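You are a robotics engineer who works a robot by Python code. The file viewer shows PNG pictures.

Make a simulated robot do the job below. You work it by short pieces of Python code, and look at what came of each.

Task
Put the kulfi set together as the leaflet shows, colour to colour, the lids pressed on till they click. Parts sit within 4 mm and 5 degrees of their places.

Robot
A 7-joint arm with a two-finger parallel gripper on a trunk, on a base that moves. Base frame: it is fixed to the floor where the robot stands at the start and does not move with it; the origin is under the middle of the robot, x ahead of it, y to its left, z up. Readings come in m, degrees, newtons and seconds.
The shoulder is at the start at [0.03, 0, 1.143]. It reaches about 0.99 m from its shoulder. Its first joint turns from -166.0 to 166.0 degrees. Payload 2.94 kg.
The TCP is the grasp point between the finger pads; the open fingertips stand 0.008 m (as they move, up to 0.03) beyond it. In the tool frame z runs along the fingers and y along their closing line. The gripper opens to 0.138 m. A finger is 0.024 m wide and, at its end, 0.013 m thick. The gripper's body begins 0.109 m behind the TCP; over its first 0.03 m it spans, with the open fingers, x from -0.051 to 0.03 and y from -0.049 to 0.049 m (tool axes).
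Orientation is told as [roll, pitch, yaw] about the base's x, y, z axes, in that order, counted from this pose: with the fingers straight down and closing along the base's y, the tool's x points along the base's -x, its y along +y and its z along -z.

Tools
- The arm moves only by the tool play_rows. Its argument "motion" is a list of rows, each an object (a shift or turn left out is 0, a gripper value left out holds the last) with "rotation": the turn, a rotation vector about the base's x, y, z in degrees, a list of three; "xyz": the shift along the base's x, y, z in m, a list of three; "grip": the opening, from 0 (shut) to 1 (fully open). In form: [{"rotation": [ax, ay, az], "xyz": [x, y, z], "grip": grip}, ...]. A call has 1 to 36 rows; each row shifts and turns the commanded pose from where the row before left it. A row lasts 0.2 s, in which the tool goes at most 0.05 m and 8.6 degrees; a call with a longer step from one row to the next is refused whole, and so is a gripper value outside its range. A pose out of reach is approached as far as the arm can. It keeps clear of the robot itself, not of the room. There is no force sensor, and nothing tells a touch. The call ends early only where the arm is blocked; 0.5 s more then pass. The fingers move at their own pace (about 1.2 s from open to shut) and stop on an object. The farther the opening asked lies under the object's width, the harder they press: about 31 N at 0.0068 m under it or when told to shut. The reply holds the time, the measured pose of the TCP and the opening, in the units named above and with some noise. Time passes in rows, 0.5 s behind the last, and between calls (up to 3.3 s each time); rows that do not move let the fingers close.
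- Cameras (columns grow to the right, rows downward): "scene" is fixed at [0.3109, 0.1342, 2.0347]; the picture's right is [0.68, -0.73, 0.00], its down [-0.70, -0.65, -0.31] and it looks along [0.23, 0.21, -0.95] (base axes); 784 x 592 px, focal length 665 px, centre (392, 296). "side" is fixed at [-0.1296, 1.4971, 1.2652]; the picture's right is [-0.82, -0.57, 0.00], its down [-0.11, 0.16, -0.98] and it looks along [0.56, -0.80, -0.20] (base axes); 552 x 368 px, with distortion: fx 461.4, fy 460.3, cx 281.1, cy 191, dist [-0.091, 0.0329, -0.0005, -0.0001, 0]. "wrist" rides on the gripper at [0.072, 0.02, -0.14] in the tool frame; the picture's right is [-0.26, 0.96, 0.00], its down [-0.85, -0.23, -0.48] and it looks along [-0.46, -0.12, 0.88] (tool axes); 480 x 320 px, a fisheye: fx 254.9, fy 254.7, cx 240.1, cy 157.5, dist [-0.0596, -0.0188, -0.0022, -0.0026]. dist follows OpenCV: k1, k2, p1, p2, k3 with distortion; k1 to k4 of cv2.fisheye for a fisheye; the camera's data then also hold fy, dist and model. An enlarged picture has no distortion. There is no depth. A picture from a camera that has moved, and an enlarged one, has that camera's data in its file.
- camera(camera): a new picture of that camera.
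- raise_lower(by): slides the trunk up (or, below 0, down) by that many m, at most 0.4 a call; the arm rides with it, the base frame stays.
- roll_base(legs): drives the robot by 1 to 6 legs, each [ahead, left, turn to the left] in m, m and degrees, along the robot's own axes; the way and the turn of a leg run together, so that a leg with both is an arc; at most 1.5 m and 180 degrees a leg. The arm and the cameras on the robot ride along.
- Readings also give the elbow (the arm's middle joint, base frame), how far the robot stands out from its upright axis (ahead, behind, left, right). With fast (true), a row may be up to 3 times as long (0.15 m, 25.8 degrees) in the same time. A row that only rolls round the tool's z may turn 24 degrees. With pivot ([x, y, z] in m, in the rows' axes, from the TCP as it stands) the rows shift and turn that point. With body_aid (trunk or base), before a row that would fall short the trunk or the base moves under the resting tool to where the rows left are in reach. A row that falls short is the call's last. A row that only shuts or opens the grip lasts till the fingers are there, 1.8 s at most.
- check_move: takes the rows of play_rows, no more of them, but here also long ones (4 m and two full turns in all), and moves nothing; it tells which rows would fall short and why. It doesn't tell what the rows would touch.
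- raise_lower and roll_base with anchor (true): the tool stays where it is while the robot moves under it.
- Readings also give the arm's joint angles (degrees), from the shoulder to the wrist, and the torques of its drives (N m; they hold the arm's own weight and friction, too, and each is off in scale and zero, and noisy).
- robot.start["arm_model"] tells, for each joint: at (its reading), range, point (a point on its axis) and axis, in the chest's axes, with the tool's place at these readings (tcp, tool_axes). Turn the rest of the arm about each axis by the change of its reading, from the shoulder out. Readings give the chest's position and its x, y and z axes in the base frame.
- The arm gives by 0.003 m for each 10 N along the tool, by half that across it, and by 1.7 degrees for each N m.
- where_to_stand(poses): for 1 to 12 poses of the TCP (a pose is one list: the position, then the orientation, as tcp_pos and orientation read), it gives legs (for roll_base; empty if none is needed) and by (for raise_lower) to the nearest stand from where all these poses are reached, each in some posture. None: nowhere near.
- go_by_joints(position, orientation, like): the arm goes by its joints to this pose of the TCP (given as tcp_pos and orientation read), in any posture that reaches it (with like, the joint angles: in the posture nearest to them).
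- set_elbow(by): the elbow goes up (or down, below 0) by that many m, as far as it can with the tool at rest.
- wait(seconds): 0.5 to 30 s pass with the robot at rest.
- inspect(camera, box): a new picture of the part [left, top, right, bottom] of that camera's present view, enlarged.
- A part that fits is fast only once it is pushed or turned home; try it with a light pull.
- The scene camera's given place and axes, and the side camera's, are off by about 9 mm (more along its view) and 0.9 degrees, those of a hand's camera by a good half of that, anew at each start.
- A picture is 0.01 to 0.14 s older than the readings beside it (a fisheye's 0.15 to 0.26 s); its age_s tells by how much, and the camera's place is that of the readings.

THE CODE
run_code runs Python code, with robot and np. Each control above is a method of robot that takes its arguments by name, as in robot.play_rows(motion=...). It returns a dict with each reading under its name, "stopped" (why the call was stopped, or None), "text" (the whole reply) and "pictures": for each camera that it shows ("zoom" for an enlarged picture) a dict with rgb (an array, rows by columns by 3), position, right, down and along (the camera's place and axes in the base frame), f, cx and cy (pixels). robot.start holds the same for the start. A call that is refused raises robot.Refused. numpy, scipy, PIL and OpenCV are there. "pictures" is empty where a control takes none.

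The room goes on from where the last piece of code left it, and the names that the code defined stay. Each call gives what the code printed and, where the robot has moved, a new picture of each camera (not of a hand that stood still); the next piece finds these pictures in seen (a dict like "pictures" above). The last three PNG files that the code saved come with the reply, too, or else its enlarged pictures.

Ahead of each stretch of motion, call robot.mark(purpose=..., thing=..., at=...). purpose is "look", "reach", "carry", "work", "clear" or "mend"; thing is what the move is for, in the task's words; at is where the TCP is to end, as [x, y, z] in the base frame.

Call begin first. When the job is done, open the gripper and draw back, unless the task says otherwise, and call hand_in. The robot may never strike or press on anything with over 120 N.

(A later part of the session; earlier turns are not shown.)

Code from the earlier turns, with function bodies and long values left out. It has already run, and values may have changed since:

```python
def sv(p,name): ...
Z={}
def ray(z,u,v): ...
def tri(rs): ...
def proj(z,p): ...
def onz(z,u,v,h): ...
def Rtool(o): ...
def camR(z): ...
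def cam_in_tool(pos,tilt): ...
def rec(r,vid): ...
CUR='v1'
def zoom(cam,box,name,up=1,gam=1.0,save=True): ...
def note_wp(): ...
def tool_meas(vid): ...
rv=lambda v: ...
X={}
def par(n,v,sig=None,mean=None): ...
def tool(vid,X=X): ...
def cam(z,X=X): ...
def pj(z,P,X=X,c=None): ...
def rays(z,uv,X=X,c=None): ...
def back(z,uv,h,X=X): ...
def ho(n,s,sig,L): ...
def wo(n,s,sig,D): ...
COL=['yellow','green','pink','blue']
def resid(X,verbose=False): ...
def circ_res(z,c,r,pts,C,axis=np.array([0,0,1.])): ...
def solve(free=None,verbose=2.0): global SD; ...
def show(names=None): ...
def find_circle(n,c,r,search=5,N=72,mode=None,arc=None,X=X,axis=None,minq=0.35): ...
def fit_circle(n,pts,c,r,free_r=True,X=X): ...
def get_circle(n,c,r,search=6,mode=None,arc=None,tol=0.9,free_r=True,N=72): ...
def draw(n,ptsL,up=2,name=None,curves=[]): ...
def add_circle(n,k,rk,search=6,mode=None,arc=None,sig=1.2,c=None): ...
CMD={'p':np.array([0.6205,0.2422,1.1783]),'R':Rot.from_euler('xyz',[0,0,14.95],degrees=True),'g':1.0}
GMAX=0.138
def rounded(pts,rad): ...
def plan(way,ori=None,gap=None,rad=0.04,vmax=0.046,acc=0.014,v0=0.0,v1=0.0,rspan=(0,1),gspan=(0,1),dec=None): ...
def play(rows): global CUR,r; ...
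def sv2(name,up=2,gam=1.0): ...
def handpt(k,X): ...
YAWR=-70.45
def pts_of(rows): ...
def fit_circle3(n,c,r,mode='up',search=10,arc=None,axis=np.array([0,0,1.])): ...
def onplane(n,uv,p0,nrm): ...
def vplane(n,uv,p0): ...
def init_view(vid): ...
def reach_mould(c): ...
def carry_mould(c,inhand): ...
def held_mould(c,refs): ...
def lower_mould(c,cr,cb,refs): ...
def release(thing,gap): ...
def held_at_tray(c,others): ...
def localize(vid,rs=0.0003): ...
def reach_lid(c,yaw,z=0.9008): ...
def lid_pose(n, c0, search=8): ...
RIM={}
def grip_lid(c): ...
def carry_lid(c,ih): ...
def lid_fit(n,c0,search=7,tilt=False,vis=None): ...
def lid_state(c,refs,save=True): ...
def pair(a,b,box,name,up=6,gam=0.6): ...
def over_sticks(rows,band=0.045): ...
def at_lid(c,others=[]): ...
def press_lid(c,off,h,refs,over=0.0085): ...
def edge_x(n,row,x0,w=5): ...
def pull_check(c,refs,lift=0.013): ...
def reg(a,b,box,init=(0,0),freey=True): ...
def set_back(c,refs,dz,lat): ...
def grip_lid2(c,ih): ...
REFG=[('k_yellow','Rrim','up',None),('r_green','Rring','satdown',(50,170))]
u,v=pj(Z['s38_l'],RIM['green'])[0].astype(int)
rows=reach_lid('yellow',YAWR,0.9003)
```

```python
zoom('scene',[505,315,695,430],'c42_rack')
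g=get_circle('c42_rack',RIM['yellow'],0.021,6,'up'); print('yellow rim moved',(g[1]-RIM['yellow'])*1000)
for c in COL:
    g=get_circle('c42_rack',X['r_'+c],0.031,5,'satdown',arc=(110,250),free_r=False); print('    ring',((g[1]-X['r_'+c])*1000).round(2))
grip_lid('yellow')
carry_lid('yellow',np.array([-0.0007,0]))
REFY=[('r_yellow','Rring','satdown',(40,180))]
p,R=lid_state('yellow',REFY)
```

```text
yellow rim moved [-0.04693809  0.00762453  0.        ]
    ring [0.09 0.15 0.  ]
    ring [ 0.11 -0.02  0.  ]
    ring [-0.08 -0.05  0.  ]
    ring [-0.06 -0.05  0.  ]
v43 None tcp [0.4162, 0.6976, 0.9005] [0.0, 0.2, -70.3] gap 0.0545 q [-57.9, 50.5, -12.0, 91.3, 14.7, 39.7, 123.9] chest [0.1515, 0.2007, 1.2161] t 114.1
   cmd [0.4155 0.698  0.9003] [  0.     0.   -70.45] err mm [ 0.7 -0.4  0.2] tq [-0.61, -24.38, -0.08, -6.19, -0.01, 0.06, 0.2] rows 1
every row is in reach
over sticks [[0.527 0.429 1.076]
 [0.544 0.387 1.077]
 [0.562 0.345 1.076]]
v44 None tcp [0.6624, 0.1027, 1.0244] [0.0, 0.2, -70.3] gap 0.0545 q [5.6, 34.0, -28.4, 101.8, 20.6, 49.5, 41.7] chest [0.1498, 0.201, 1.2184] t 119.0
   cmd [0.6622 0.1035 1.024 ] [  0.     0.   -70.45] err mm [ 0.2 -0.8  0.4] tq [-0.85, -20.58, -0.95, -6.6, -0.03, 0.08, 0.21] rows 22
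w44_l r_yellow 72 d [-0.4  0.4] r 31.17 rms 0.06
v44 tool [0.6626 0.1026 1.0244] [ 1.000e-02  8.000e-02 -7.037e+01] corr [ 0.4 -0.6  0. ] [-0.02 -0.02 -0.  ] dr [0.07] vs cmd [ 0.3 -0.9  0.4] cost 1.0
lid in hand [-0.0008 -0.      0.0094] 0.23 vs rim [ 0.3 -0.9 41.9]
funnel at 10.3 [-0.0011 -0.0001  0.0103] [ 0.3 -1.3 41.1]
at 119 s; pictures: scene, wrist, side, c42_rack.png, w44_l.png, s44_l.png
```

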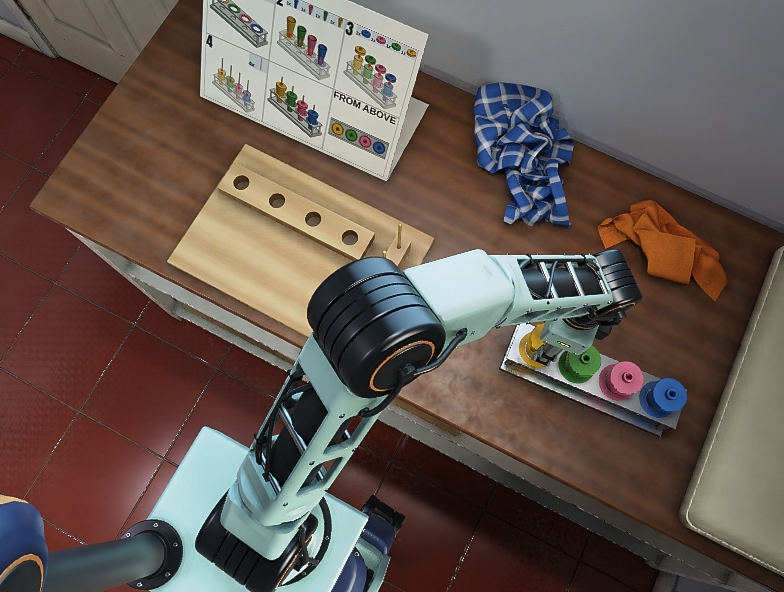

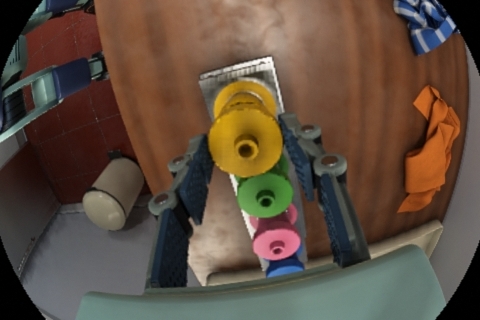

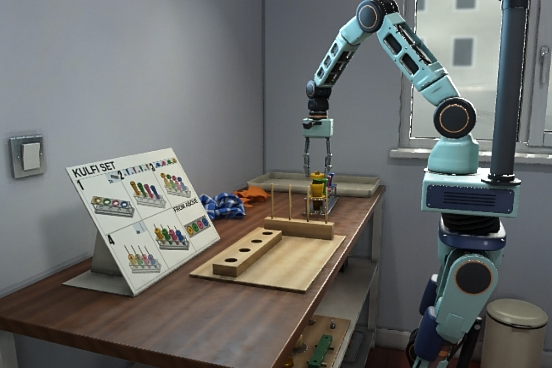

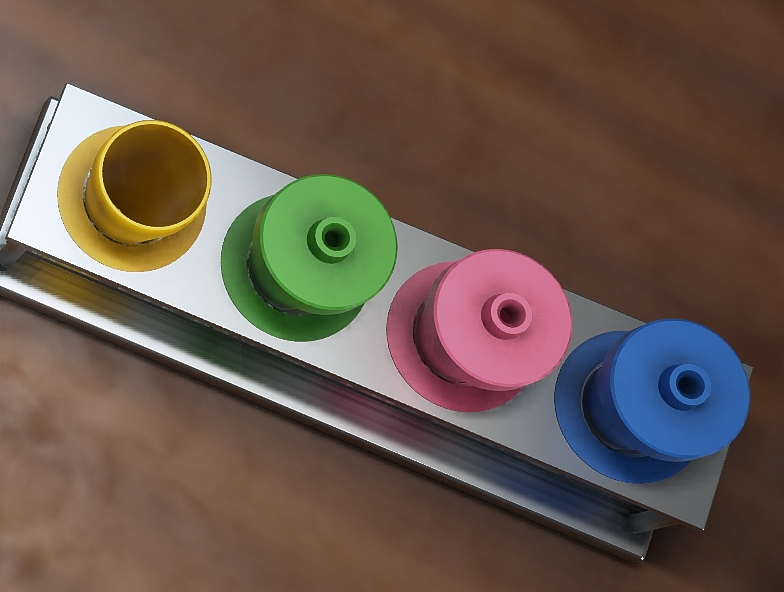

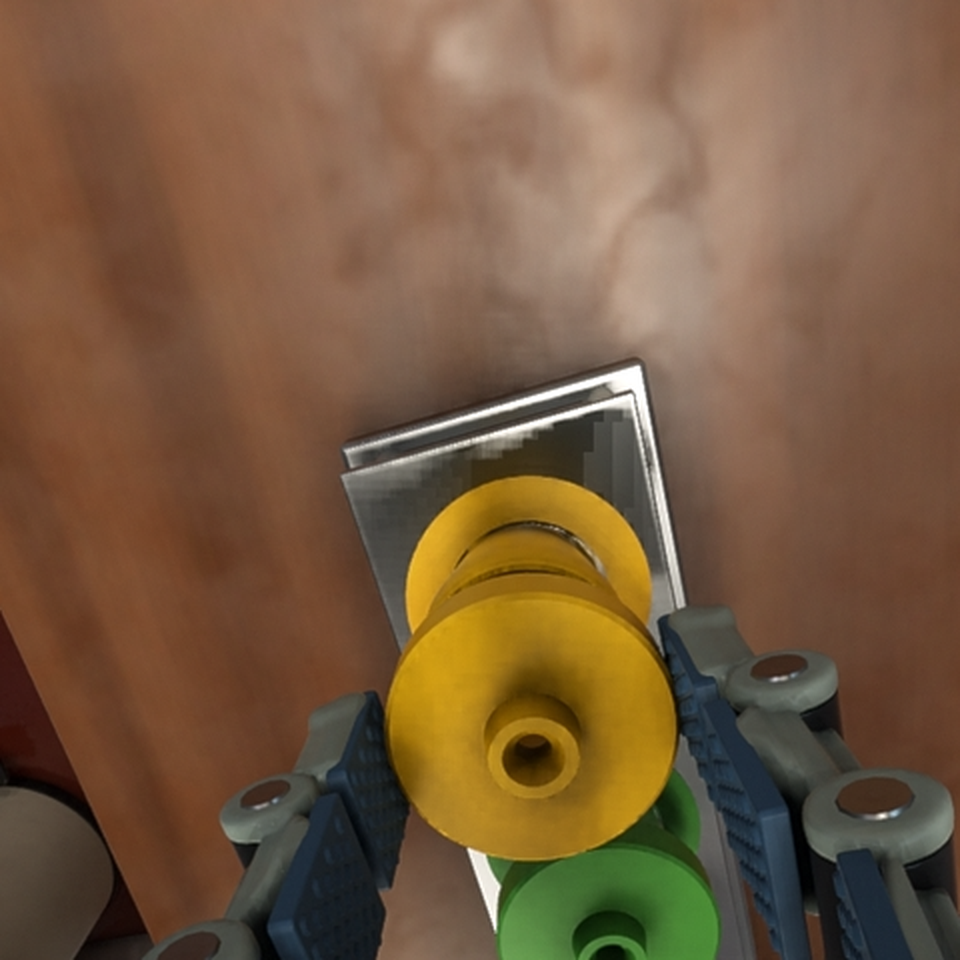

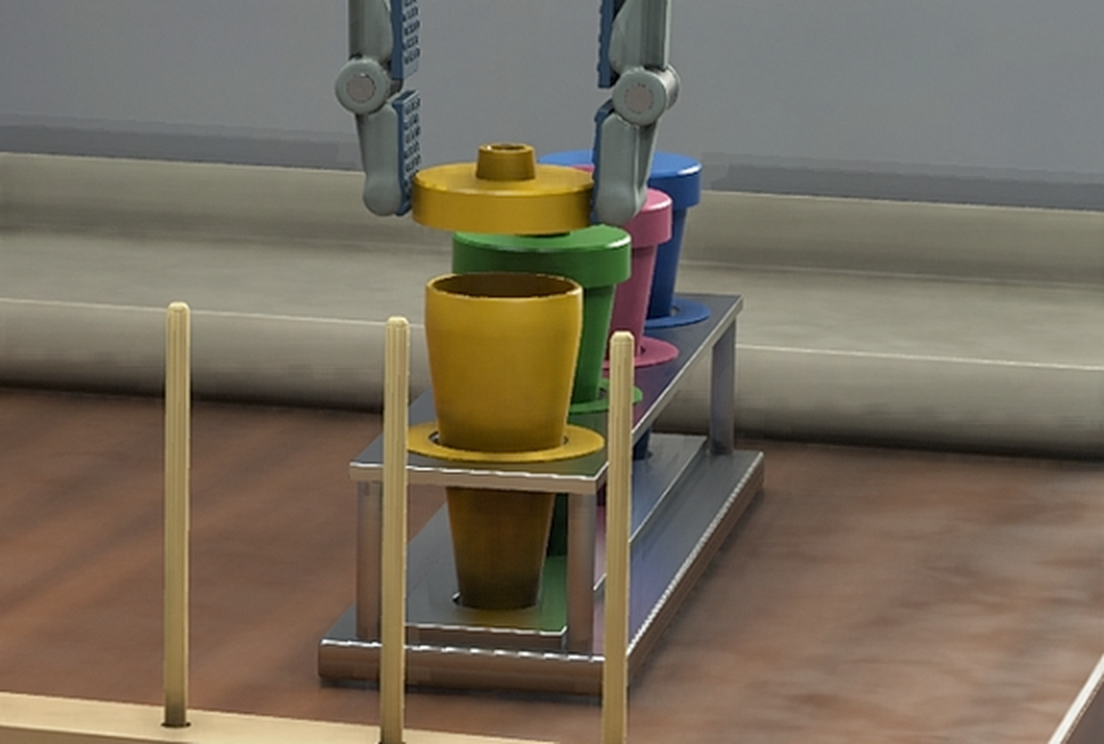

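```python
REFY=[('r_yellow','Rring','satdown',(50,170))]
press_lid('yellow',(0.0,-0.9),41.3,REFY); VP=CUR[1:]
```

```text
v45 None tcp [0.6643, 0.1031, 0.9957] [0.2, 0.0, -70.4] gap 0.0545 q [6.6, 37.1, -26.9, 102.3, 22.3, 45.9, 40.7] chest [0.1487, 0.2005, 1.2182] t 121.1
   cmd [0.6622 0.1044 0.9859] [  0.     0.   -70.45] err mm [ 2.1 -1.3  9.8] tq [-1.36, -10.08, 1.1, -2.19, 0.32, -0.51, 0.22] rows 9
w45_l r_yellow 72 d [0.9 0.1] r 31.16 rms 0.09
v45 tool [0.6628 0.1035 0.9951] [  0.12  -0.1  -70.42] corr [-0.7 -0.3  0. ] [-0.01  0.02 -0.  ] dr [0.02] vs cmd [ 0.5 -0.9  9.2] cost 1.0
lid in hand [-0.0006  0.0001  0.0091] 0.24 vs rim [ 0.6  0.1 12.9]
funnel at 10.3 [-0.0012 -0.0001  0.0103] [ 0.7 -0.5 11.8]
at 121 s; pictures: scene, wrist, side, w45_l.png, s45_l.png
```

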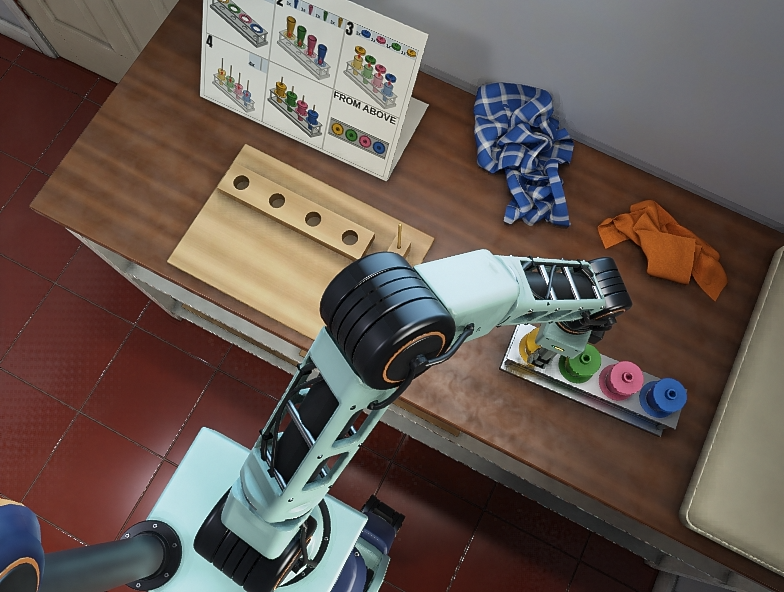

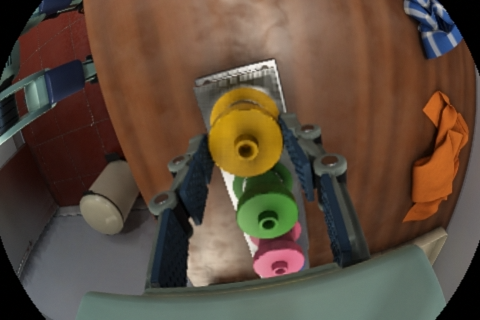

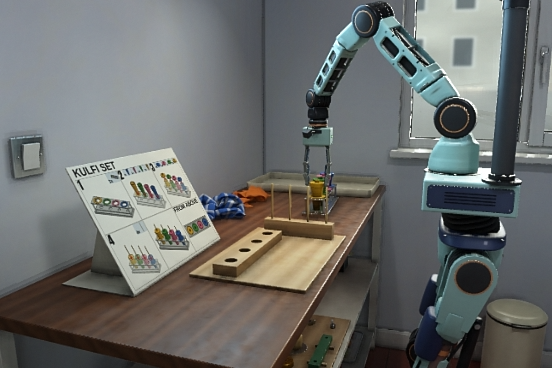

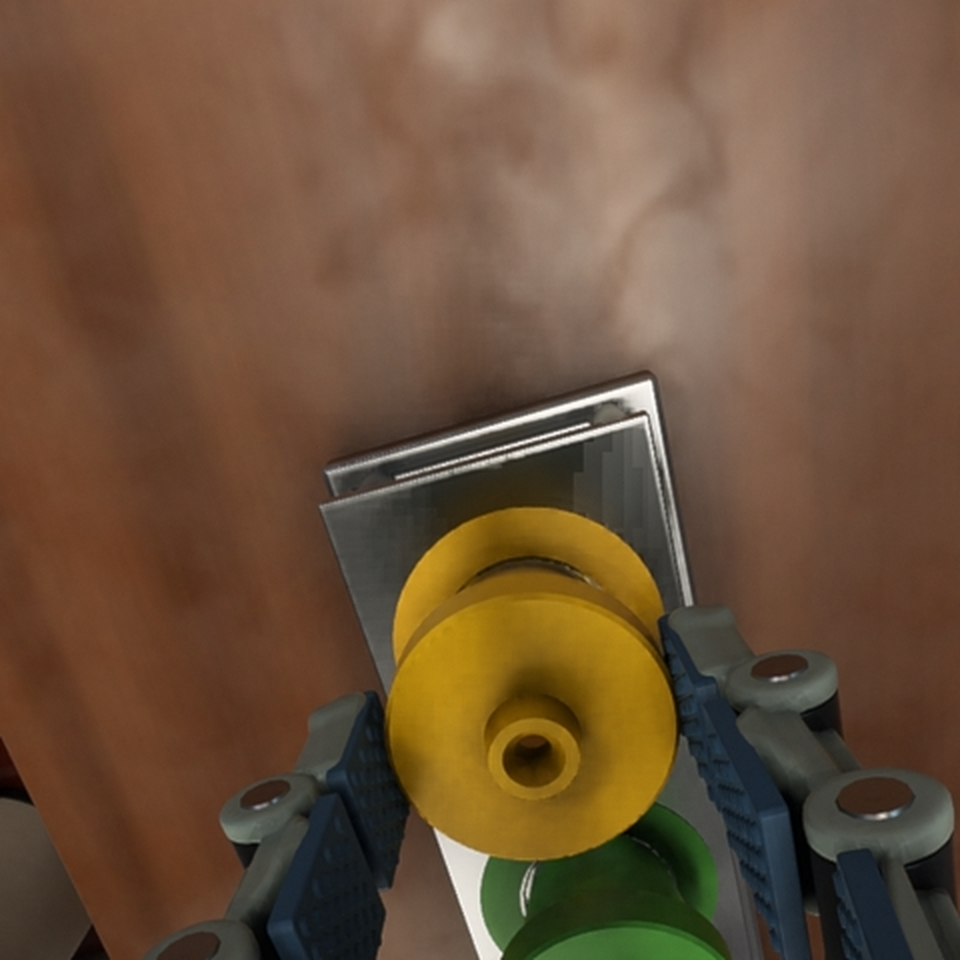

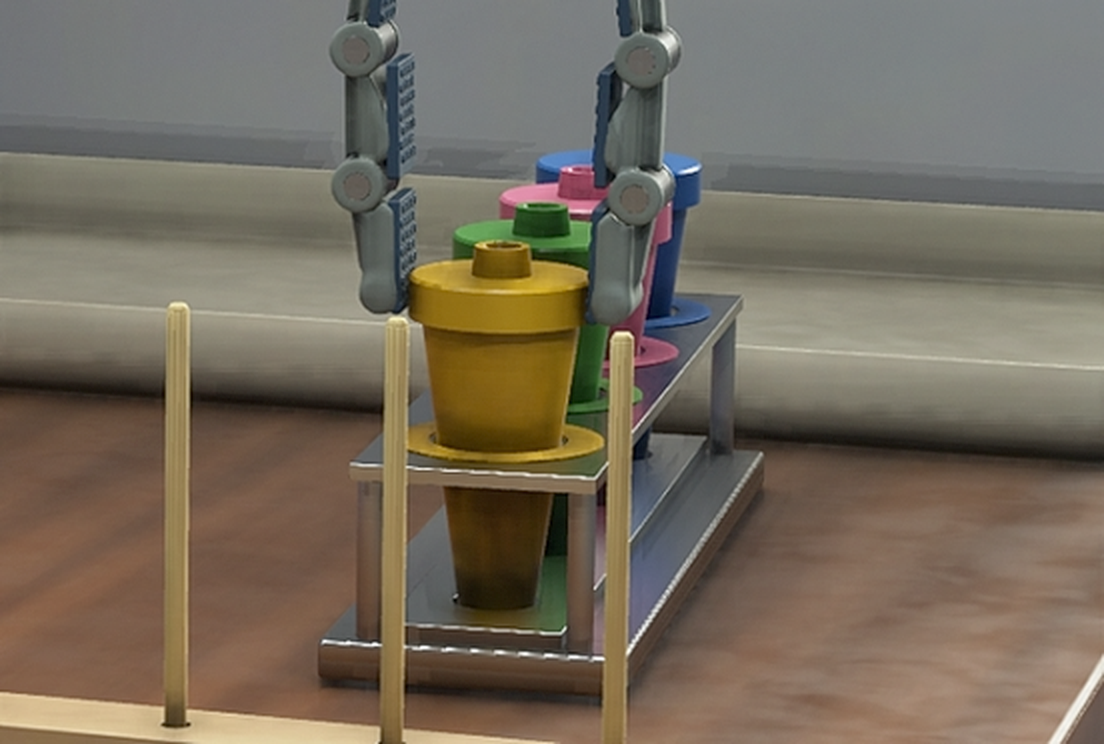

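```python
pull_check('yellow',REFY,0.0165)
```

```text
v46 None tcp [0.6633, 0.1044, 1.0038] [0.0, 0.2, -70.3] gap 0.0545 q [6.4, 36.1, -27.2, 102.4, 21.8, 46.8, 40.9] chest [0.1515, 0.2009, 1.2173] t 122.0
   cmd [0.6622 0.1044 1.0024] [  0.     0.   -70.45] err mm [1.1 0.  1.4] tq [-0.94, -19.92, -1.2, -6.88, -0.06, 0.18, 0.25] rows 3
w46_l r_yellow 72 d [ 0.6 -1. ] r 31.68 rms 0.08
v46 tool [0.6631 0.1046 1.0024] [-3.000e-02  9.000e-02 -7.033e+01] corr [-0.3  0.2 -0.2] [ 0.01  0.01 -0.  ] dr [0.03] vs cmd [0.8 0.2 0. ] cost 1.1
lid in hand [-0.0006  0.0001  0.0091] 0.24 vs rim [ 0.9  1.3 20.3]
funnel at 10.3 [-0.0013 -0.0001  0.0103] [ 1.   0.6 19.1]
moved [0.3 1.1 7.4]
right edge 0.018 288.0 286.1
right edge 0.025 286.3 284.2
right edge 0.032 284.5 282.2
right edge 0.039 282.5 280.5
lid shift px [[ -1.2 -12.2]] mould mid shift if fast [[ -1.  -12.1]]
at 122 s; pictures: scene, wrist, side, pull_s.png
```

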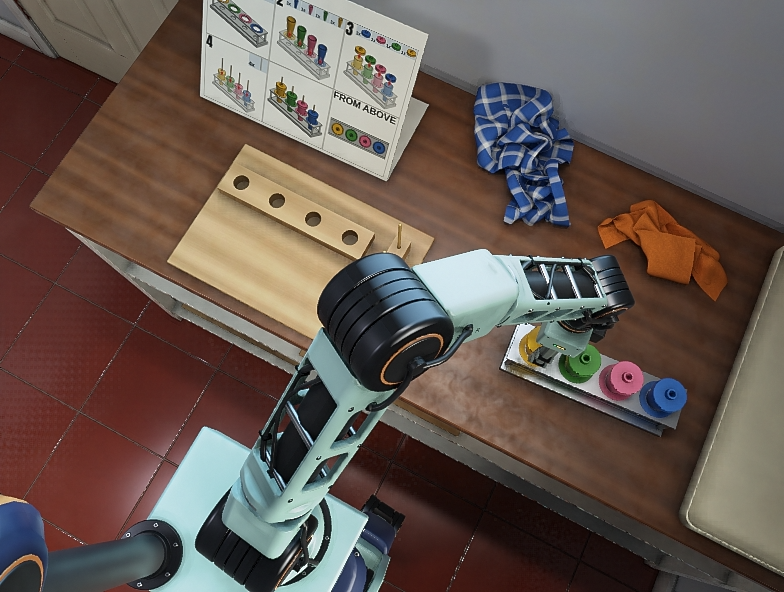

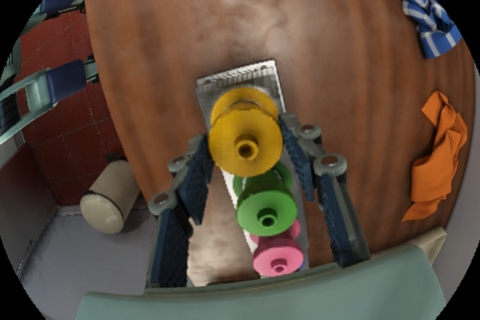

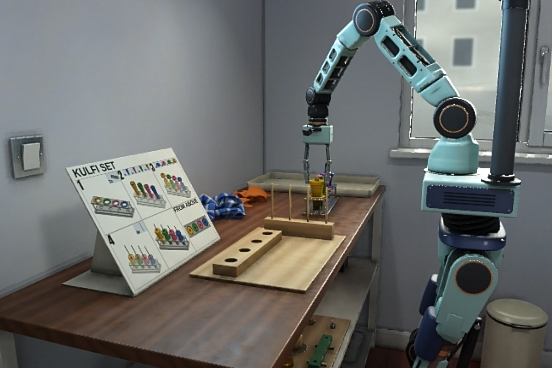

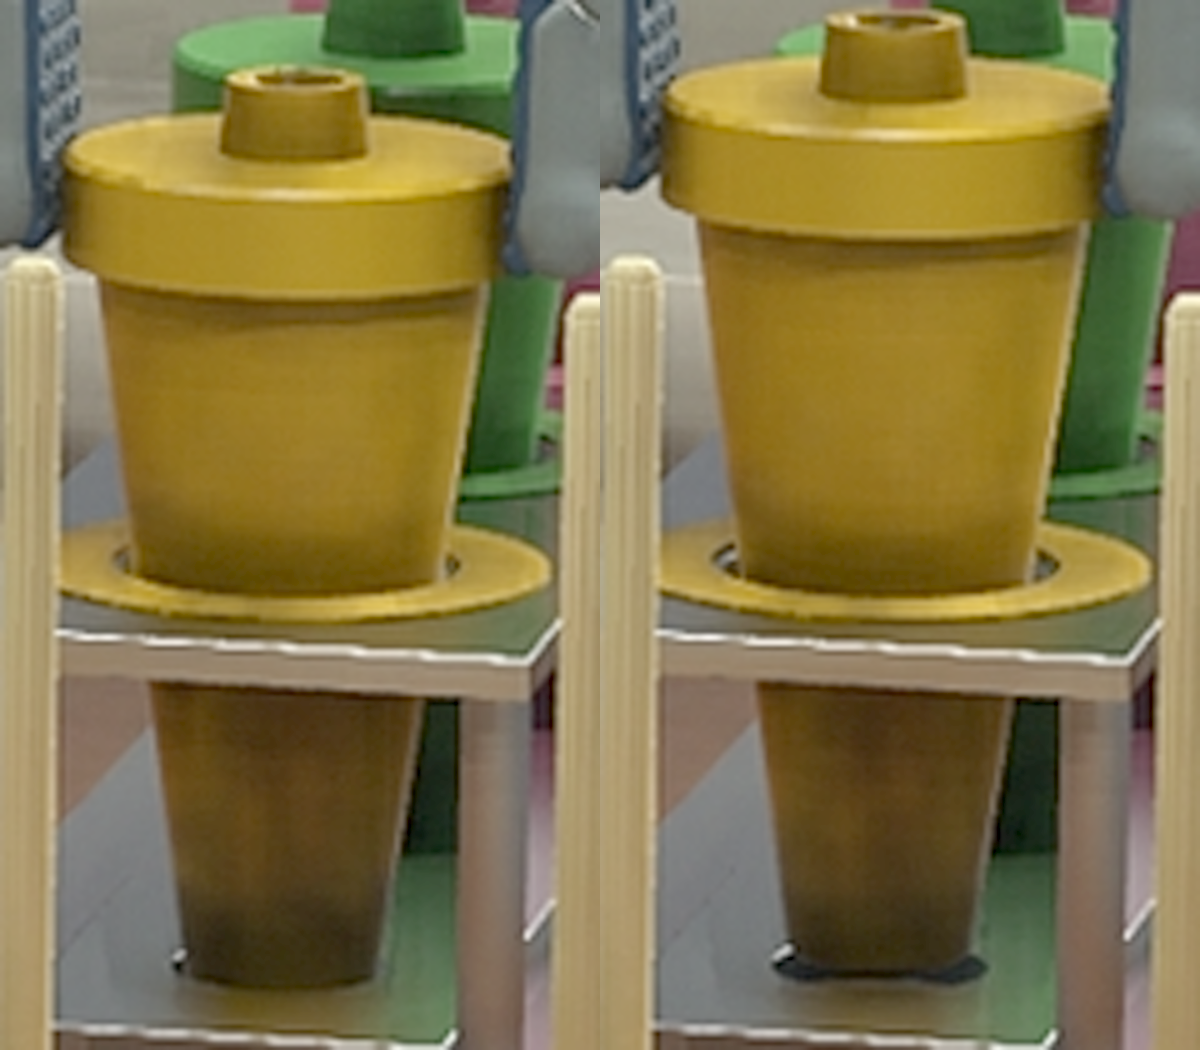

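```python
set_back('yellow',REFY,0.0080,(0.0,-0.0004))
u,v=pj(Z['s45_l'],RIM['yellow'])[0].astype(int)
pair('s45_l','s%s_l'%CUR[1:],[u-60,v-35,u+60,v+175],'pull_s.png',4)
```

```text
v47 None tcp [0.6621, 0.1035, 0.9951] [0.1, 0.2, -70.3] gap 0.0545 q [6.8, 36.8, -26.8, 102.6, 22.3, 45.9, 40.4] chest [0.1515, 0.2009, 1.2175] t 123.3
   cmd [0.6622 0.104  0.9944] [  0.     0.   -70.45] err mm [-0.1 -0.5  0.7] tq [-0.9, -18.73, -1.01, -6.16, -0.14, 0.19, 0.24] rows 5
w47_l r_yellow 72 d [-0.5  0.2] r 31.14 rms 0.07
v47 tool [0.6628 0.1035 0.9954] [  0.12   0.13 -70.32] corr [ 0.5 -0.3  0. ] [-0.01 -0.02  0.  ] dr [0.05] vs cmd [ 0.6 -0.5  1. ] cost 0.7
lid in hand [-0.0006  0.0001  0.0091] 0.23 vs rim [ 0.7  0.2 13.3]
funnel at 10.3 [-0.0013 -0.0001  0.0103] [ 0.8 -0.5 12.1]
at 123 s; pictures: scene, wrist, side, pull_s.png
```

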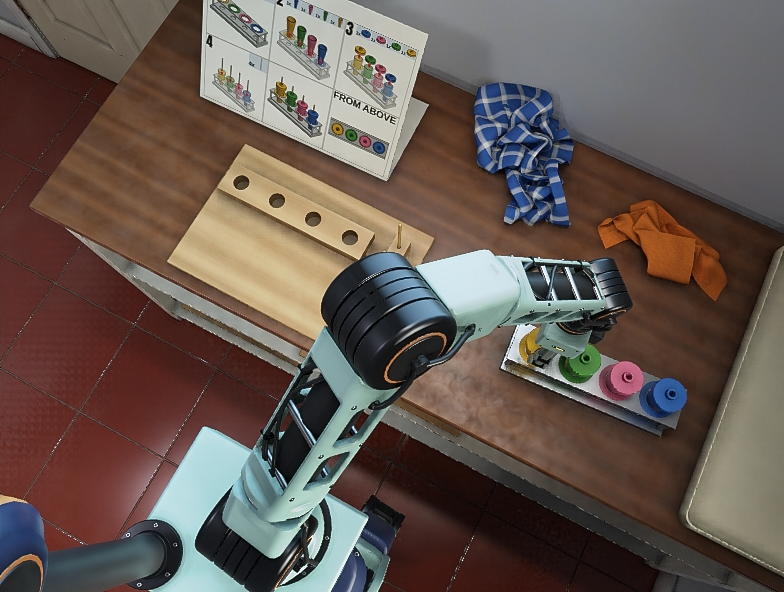

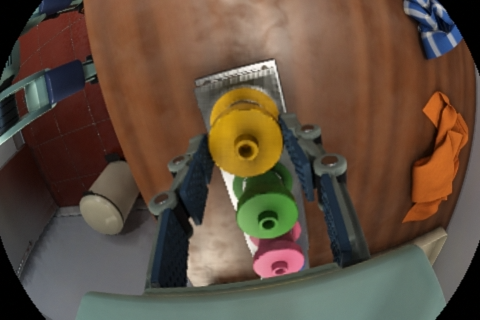

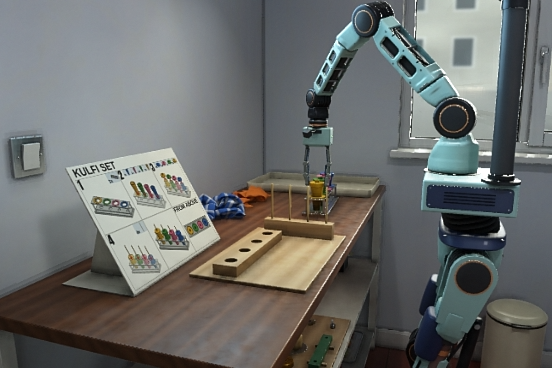

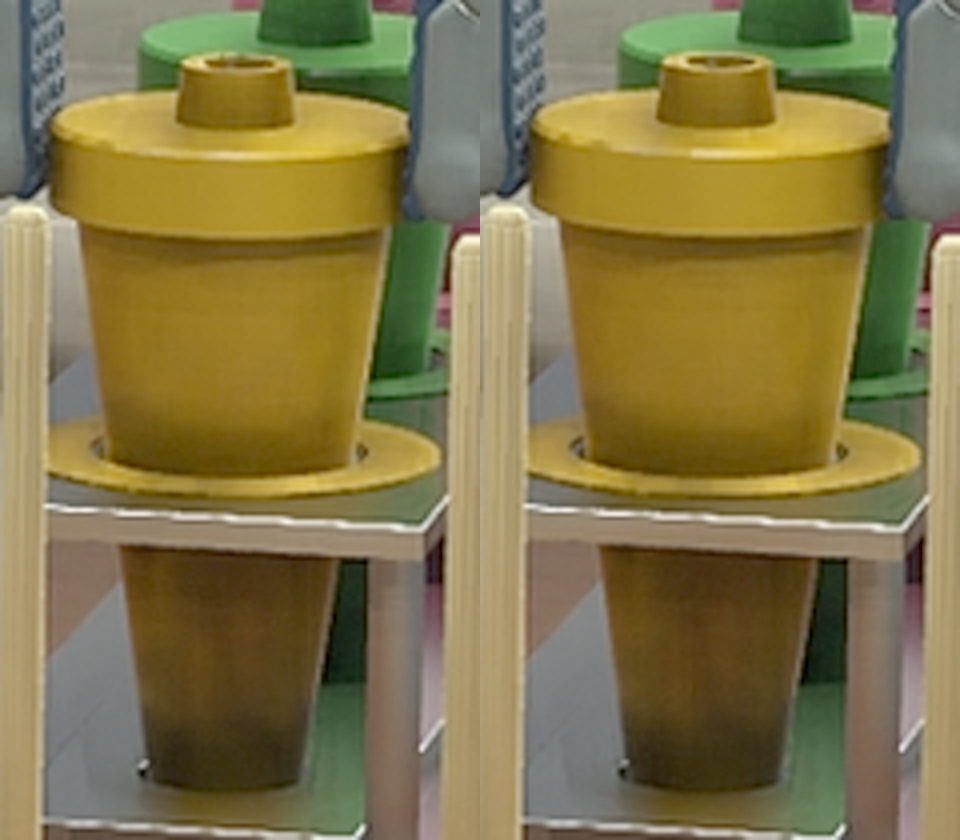

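```python
release('yellow lid',0.070)
CMD['p']=CMD['p']+np.array([0.0005,-0.0002,0.0002])
def reach_stick(k,gspan=(0.3,0.75)):
    p0=CMD['p'].copy(); tgt=np.r_[X[k][:2],1.0266]
    rows=plan([[p0[0],p0[1],1.078],[tgt[0],tgt[1],1.078],tgt],[0,0,YAWR],0.024,rad=[0.045,0.03],gspan=gspan,dec=0.006)
    t=robot.check_move(motion=rows)['text']; print(t); assert 'every row' in t
    robot.mark(purpose='reach',thing='stick',at=tgt.tolist())
    return rows
rows=reach_stick('s0'); print(np.c_[pts_of(rows),[w['grip']*GMAX for w in rows]].round(3))
play(rows)
k=CUR[1:]; zoom('wrist',[185,50,305,190],'w%s_s'%k,2); init_view(CUR); zoom('side',[240,160,332,230],'s%s_s'%k,2,0.8)
zoom('scene',[505,315,695,430],'c%s_rack'%k);
```

```text
v48 None tcp [0.6626, 0.103, 0.9944] [0.1, 0.2, -70.3] gap 0.0696 q [6.8, 36.8, -26.8, 102.7, 22.3, 45.8, 40.4] chest [0.1516, 0.2008, 1.2174] t 124.1
   cmd [0.6622 0.104  0.9944] [  0.     0.   -70.45] err mm [ 0.4 -1.  -0. ] tq [-0.65, -20.63, -1.03, -6.62, -0.02, 0.12, 0.19] rows 1
every row is in reach
[[0.663 0.104 1.002 0.07 ]
 [0.663 0.104 1.022 0.07 ]
 [0.663 0.107 1.054 0.07 ]
 [0.66  0.139 1.077 0.07 ]
 [0.657 0.182 1.078 0.064]
 [0.654 0.225 1.078 0.053]
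 [0.651 0.268 1.078 0.043]
 [0.648 0.309 1.078 0.032]
 [0.646 0.344 1.078 0.024]
 [0.644 0.374 1.078 0.024]
 [0.642 0.396 1.07  0.024]
 [0.642 0.404 1.053 0.024]
 [0.642 0.404 1.039 0.024]
 [0.642 0.404 1.03  0.024]
 [0.642 0.404 1.027 0.024]]
v49 None tcp [0.643, 0.4034, 1.0261] [-0.1, -0.1, -70.3] gap 0.0241 q [-25.9, 34.0, -23.5, 99.7, 16.9, 49.9, 80.2] chest [0.1516, 0.2009, 1.2174] t 127.5
   cmd [0.6418 0.4038 1.0266] [  0.     0.   -70.45] err mm [ 1.2 -0.4 -0.5] tq [-0.31, -20.39, -0.46, -6.97, 0.05, -0.01, 0.15] rows 15
at 127 s; pictures: scene, wrist, side, w49_s.png, s49_s.png, c49_rack.png
```

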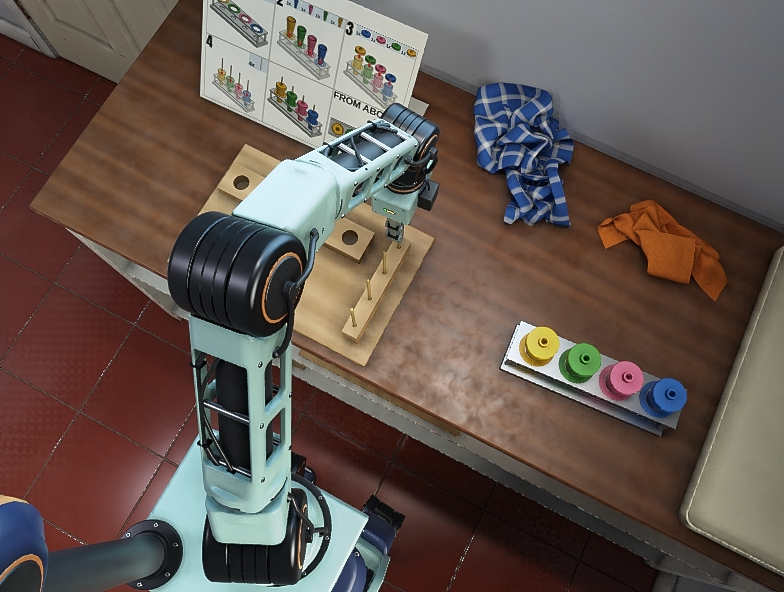

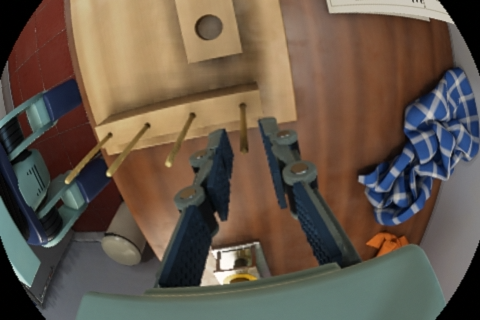

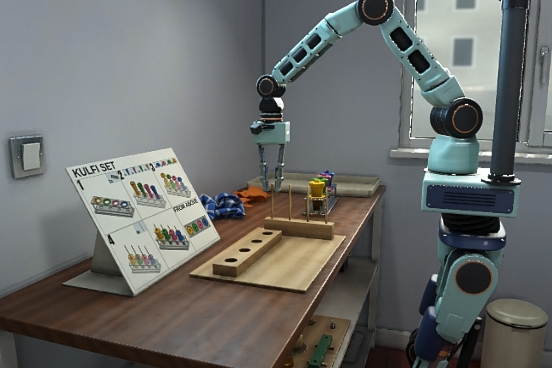

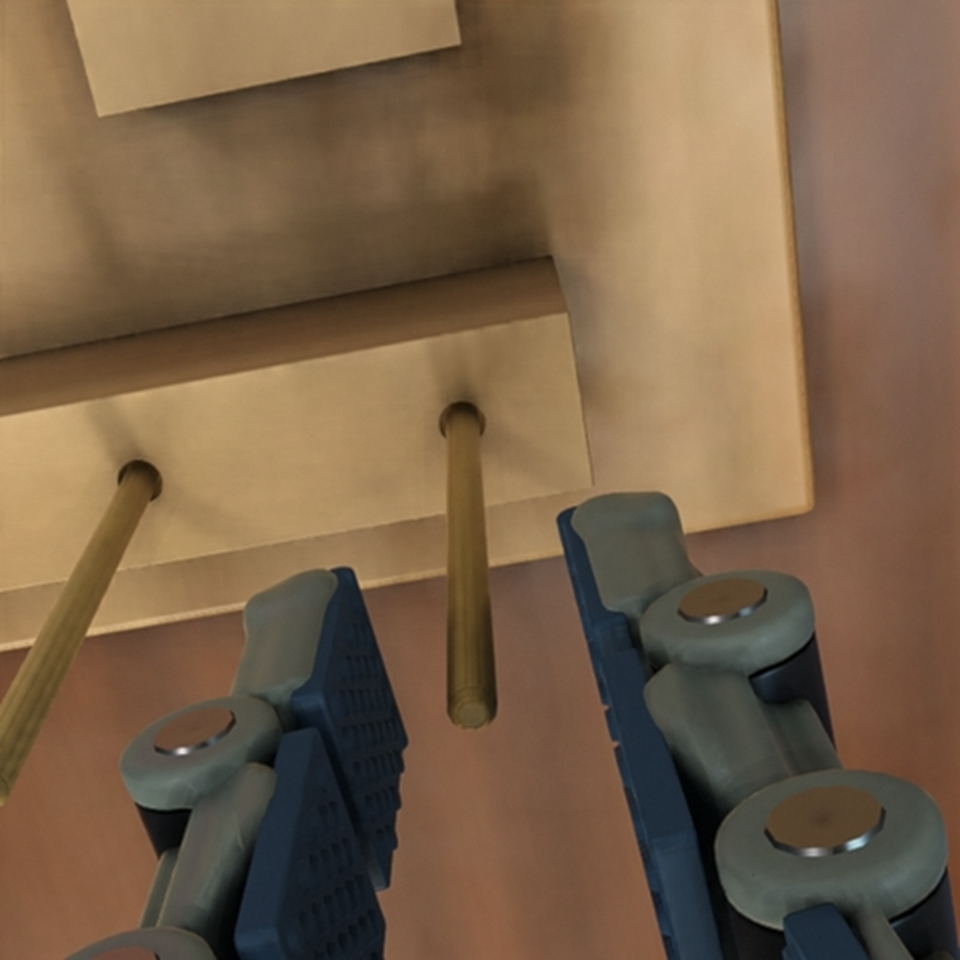

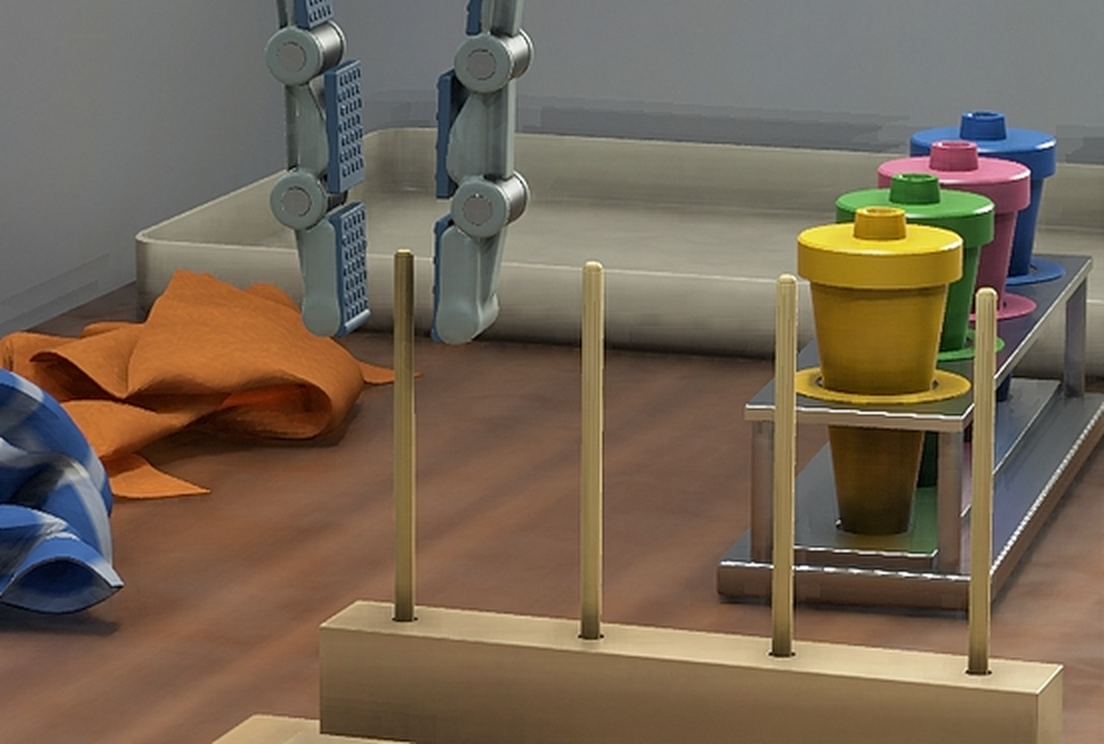

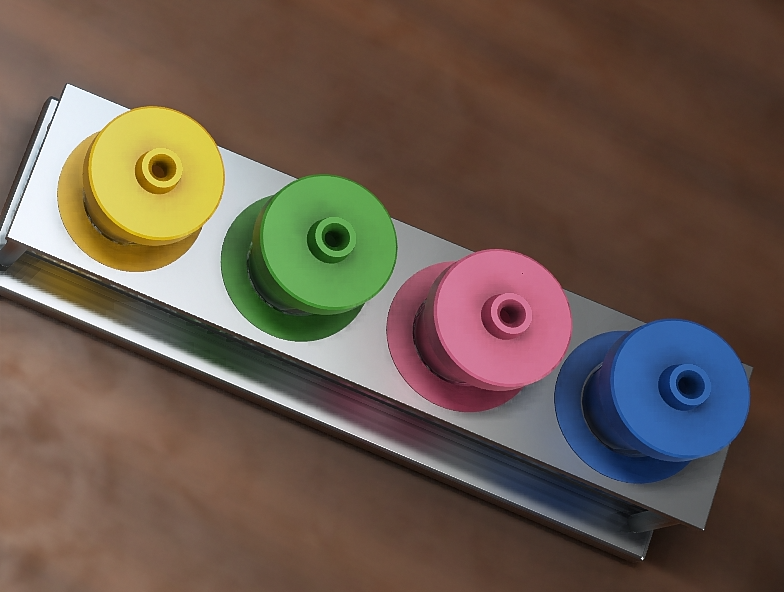

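```python
wo('w49_s',2,1.0,{'s0':(471,712),'h0':(462,421),'h1':(140,481)})
p,R=localize(CUR); print('stick top in hand',(R.T@(X['s0']-p)).round(4),'hole',(R.T@(X['h0']-p)).round(4))
HOLE={}
for c,uv in zip(COL,[(880,213),(915,179),(954,146),(983,116)]):
    zz=vplane('s49_s',np.array([uv])/2,RIM[c])[0]
    g=get_circle('c49_rack',np.r_[RIM[c][:2],0.9850],0.0055,3,'up'); 
    o,d=rays(Z['c49_rack'],pj(Z['c49_rack'],g[1])); o2,d2=rays(Z['s49_s'],np.array([uv])/2); T,e=tri([(o,d[0]),(o2,d2[0])])
    HOLE[c]=T; par('b_'+c,T,0.0002); print(c,T.round(4),np.round(e,5),'vs ring',((T-X['r_'+c])*1000).round(1),'r',round(g[2],5))
Q=vplane('s49_s',np.array([[582,400],[604,400]])/2,X['s1']); print('stick dia',np.linalg.norm(Q[0]-Q[1]))
```

```text
v49 tool [0.6431 0.4042 1.0261] [ -0.14  -0.12 -70.39] corr [-0.4 -0.8  0.6] [ 0.02  0.01 -0.02] dr [] vs cmd [ 1.3  0.4 -0.5] cost 2.7
stick top in hand [ 0.0001 -0.0014  0.0076] hole [ 0.0003 -0.0008  0.1125]
yellow [0.6632 0.1029 0.9842] [5.e-05 5.e-05] vs ring [-0.5  0.7 57.9] r 0.0055
green [0.6883 0.0354 0.9839] [2.e-05 2.e-05] vs ring [ 0.5  1.  57.6] r 0.00553
pink [ 0.7112 -0.0334  0.9842] [9.e-05 9.e-05] vs ring [-0.6 -0.1 57.9] r 0.00552
blue [ 0.7364 -0.1009  0.9844] [0.00015 0.00015] vs ring [ 0.6  0.3 58.1] r 0.00553
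stick dia 0.00602308576705506
at 127 s; pictures: none, as the robot has not moved
```

```python
def grip_stick(ih):
    R=Rtool(CMD['R'].as_euler('xyz',degrees=True)); d=R@np.array([ih[0],ih[1],0])*0.9
    robot.mark(purpose='reach',thing='stick',at=(CMD['p']+d).tolist())
    r=play([{'xyz':d.tolist(),'grip':0.014/GMAX},{'grip':0.0}]); assert 0.002<r['finger_gap']<0.008
grip_stick([0.0001,-0.0012])
k=CUR[1:]; zoom('wrist',[185,50,305,190],'w%s_s'%k,2); init_view(CUR); zoom('side',[240,160,332,230],'s%s_s'%k,2,0.8);
```

```text
v50 None tcp [0.6415, 0.4033, 1.0256] [-0.1, -0.1, -70.3] gap 0.0056 q [-25.9, 33.8, -23.5, 100.1, 16.8, 49.7, 80.1] chest [0.1516, 0.2008, 1.2174] t 128.1
   cmd [0.6407 0.4035 1.0266] [  0.     0.   -70.45] err mm [ 0.8 -0.2 -1. ] tq [-0.57, -20.79, -0.68, -7.0, -0.01, 0.12, 0.19] rows 2
at 128 s; pictures: scene, wrist, side, w50_s.png, s50_s.png
```

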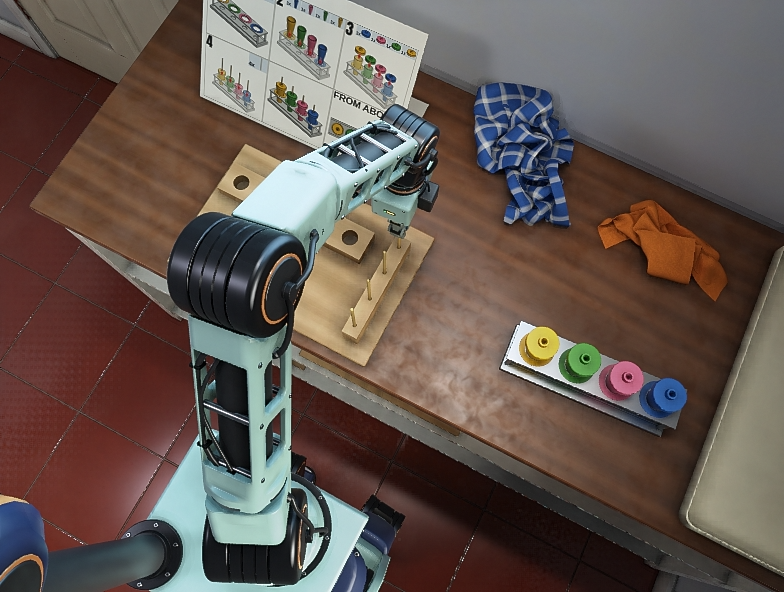

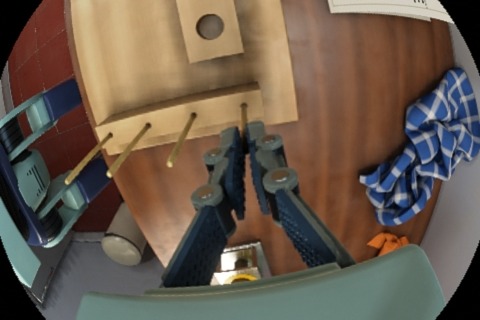

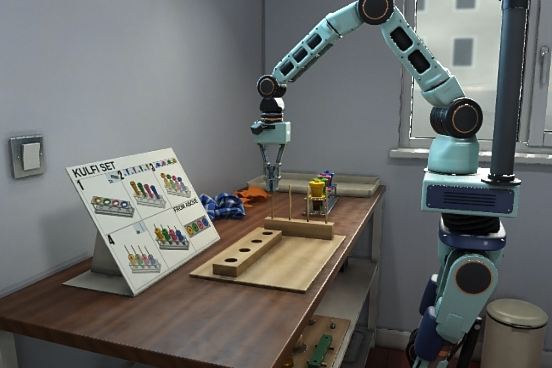

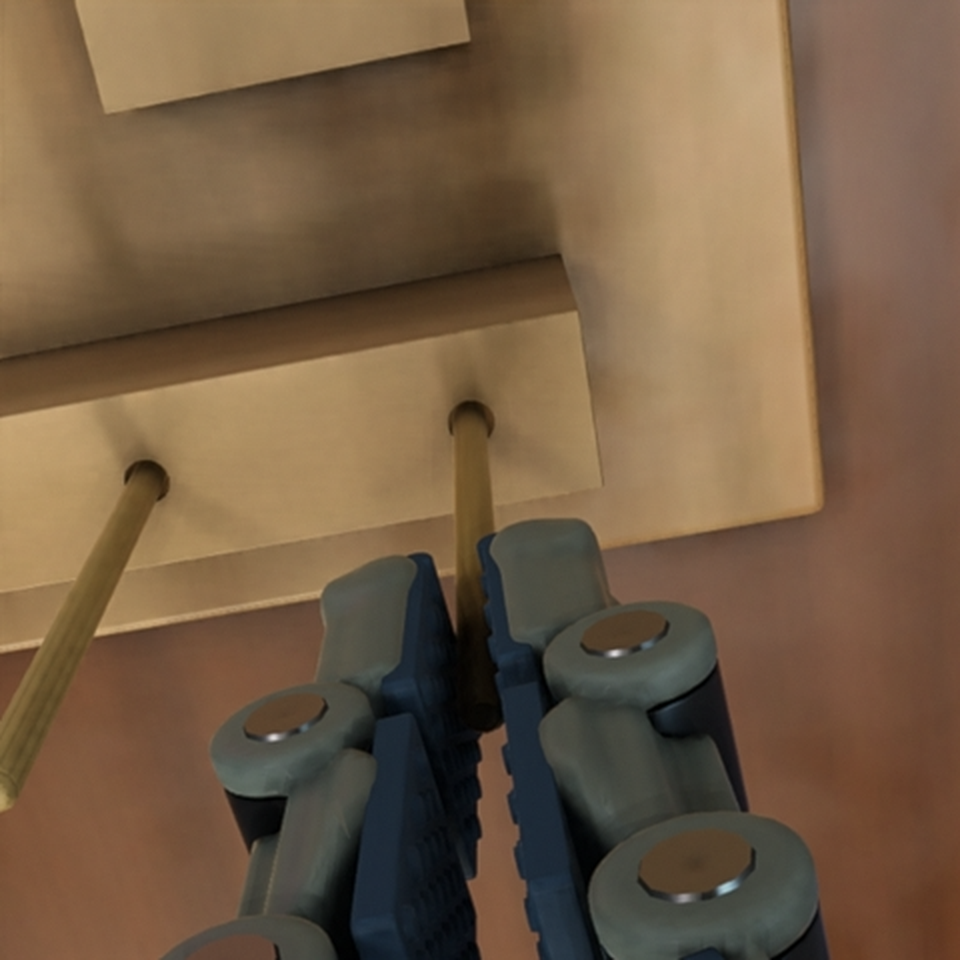

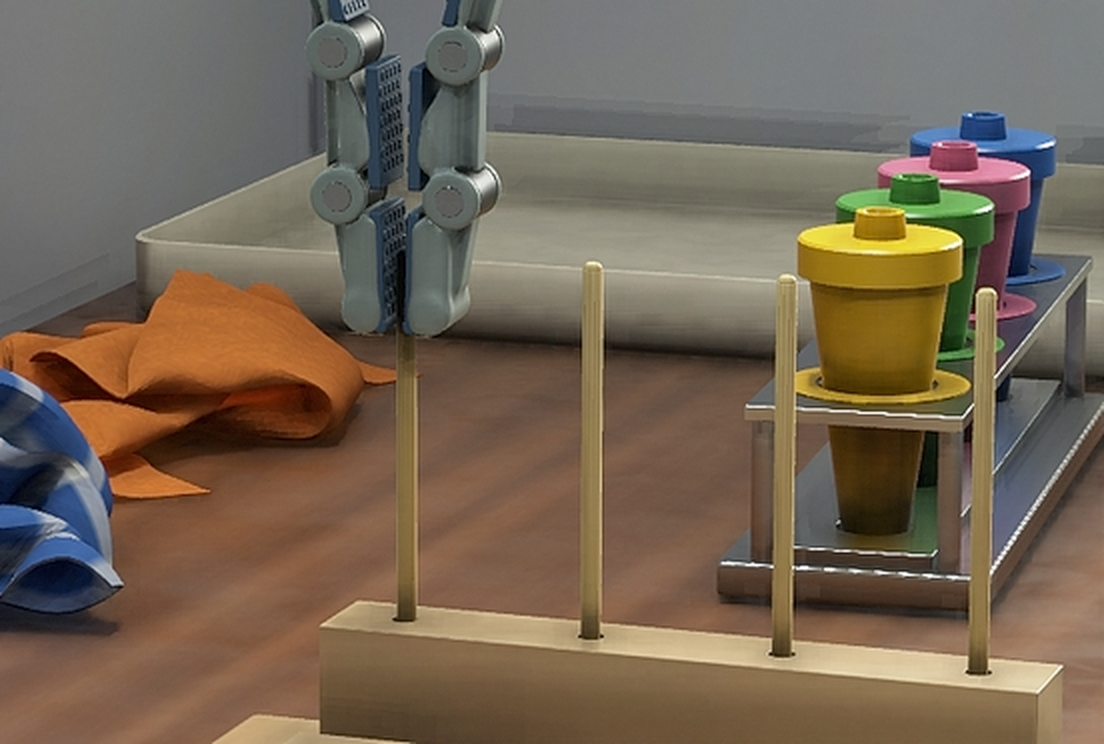

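```python
def carry_stick(c,tip=np.zeros(2),zh=1.157):
    p0=CMD['p'].copy(); Rr=Rtool([0,0,YAWR]); tgt=np.r_[HOLE[c][:2]-(Rr@np.r_[tip,0])[:2],zh]
    u=(tgt-p0)[:2]; L=np.linalg.norm(u); u/=L
    m=np.r_[p0[:2]+u*min(0.16,L*0.55),1.172]
    rows=plan([[p0[0],p0[1],1.135],m,[tgt[0],tgt[1],1.172],tgt],None,rad=[0.04,0.05,0.012],acc=0.008,dec=0.005)
    t=robot.check_move(motion=rows)['text']; print(t); assert 'every row' in t
    robot.mark(purpose='carry',thing='stick',at=tgt.tolist())
    return rows
rows=carry_stick('blue'); print(pts_of(rows).round(3))
play(rows)
def stick_views():
    k=CUR[1:]; zoom('wrist',[200,15,285,135],'w%s_s'%k,2); init_view(CUR); zoom('side',[275,125,375,195],'s%s_s'%k,2,0.8); zoom('wrist',[222,72,272,122],'w%s_t'%k,2)
stick_views()
```

```text
every row is in reach
[[ 0.641  0.404  1.032]
 [ 0.641  0.404  1.045]
 [ 0.641  0.404  1.065]
 [ 0.641  0.404  1.094]
 [ 0.643  0.394  1.128]
 [ 0.65   0.356  1.146]
 [ 0.658  0.312  1.156]
 [ 0.666  0.269  1.166]
 [ 0.675  0.224  1.171]
 [ 0.683  0.18   1.172]
 [ 0.692  0.135  1.172]
 [ 0.7    0.091  1.172]
 [ 0.708  0.049  1.172]
 [ 0.715  0.013  1.172]
 [ 0.721 -0.019  1.172]
 [ 0.726 -0.047  1.172]
 [ 0.73  -0.069  1.172]
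 [ 0.734 -0.087  1.172]
 [ 0.736 -0.099  1.168]
 [ 0.736 -0.101  1.16 ]
 [ 0.736 -0.101  1.157]]
v51 None tcp [0.7366, -0.1008, 1.1572] [-0.1, -0.1, -70.3] gap 0.0056 q [30.9, 49.5, -30.5, 50.4, 22.7, 84.8, 31.3] chest [0.1517, 0.2008, 1.2169] t 132.6
   cmd [ 0.7364 -0.1009  1.157 ] [  0.     0.   -70.45] err mm [0.2 0.1 0.2] tq [-0.9, -27.47, -1.21, -7.6, -0.07, 0.03, 0.17] rows 21
at 133 s; pictures: scene, wrist, side, w51_s.png, s51_s.png, w51_t.png
```

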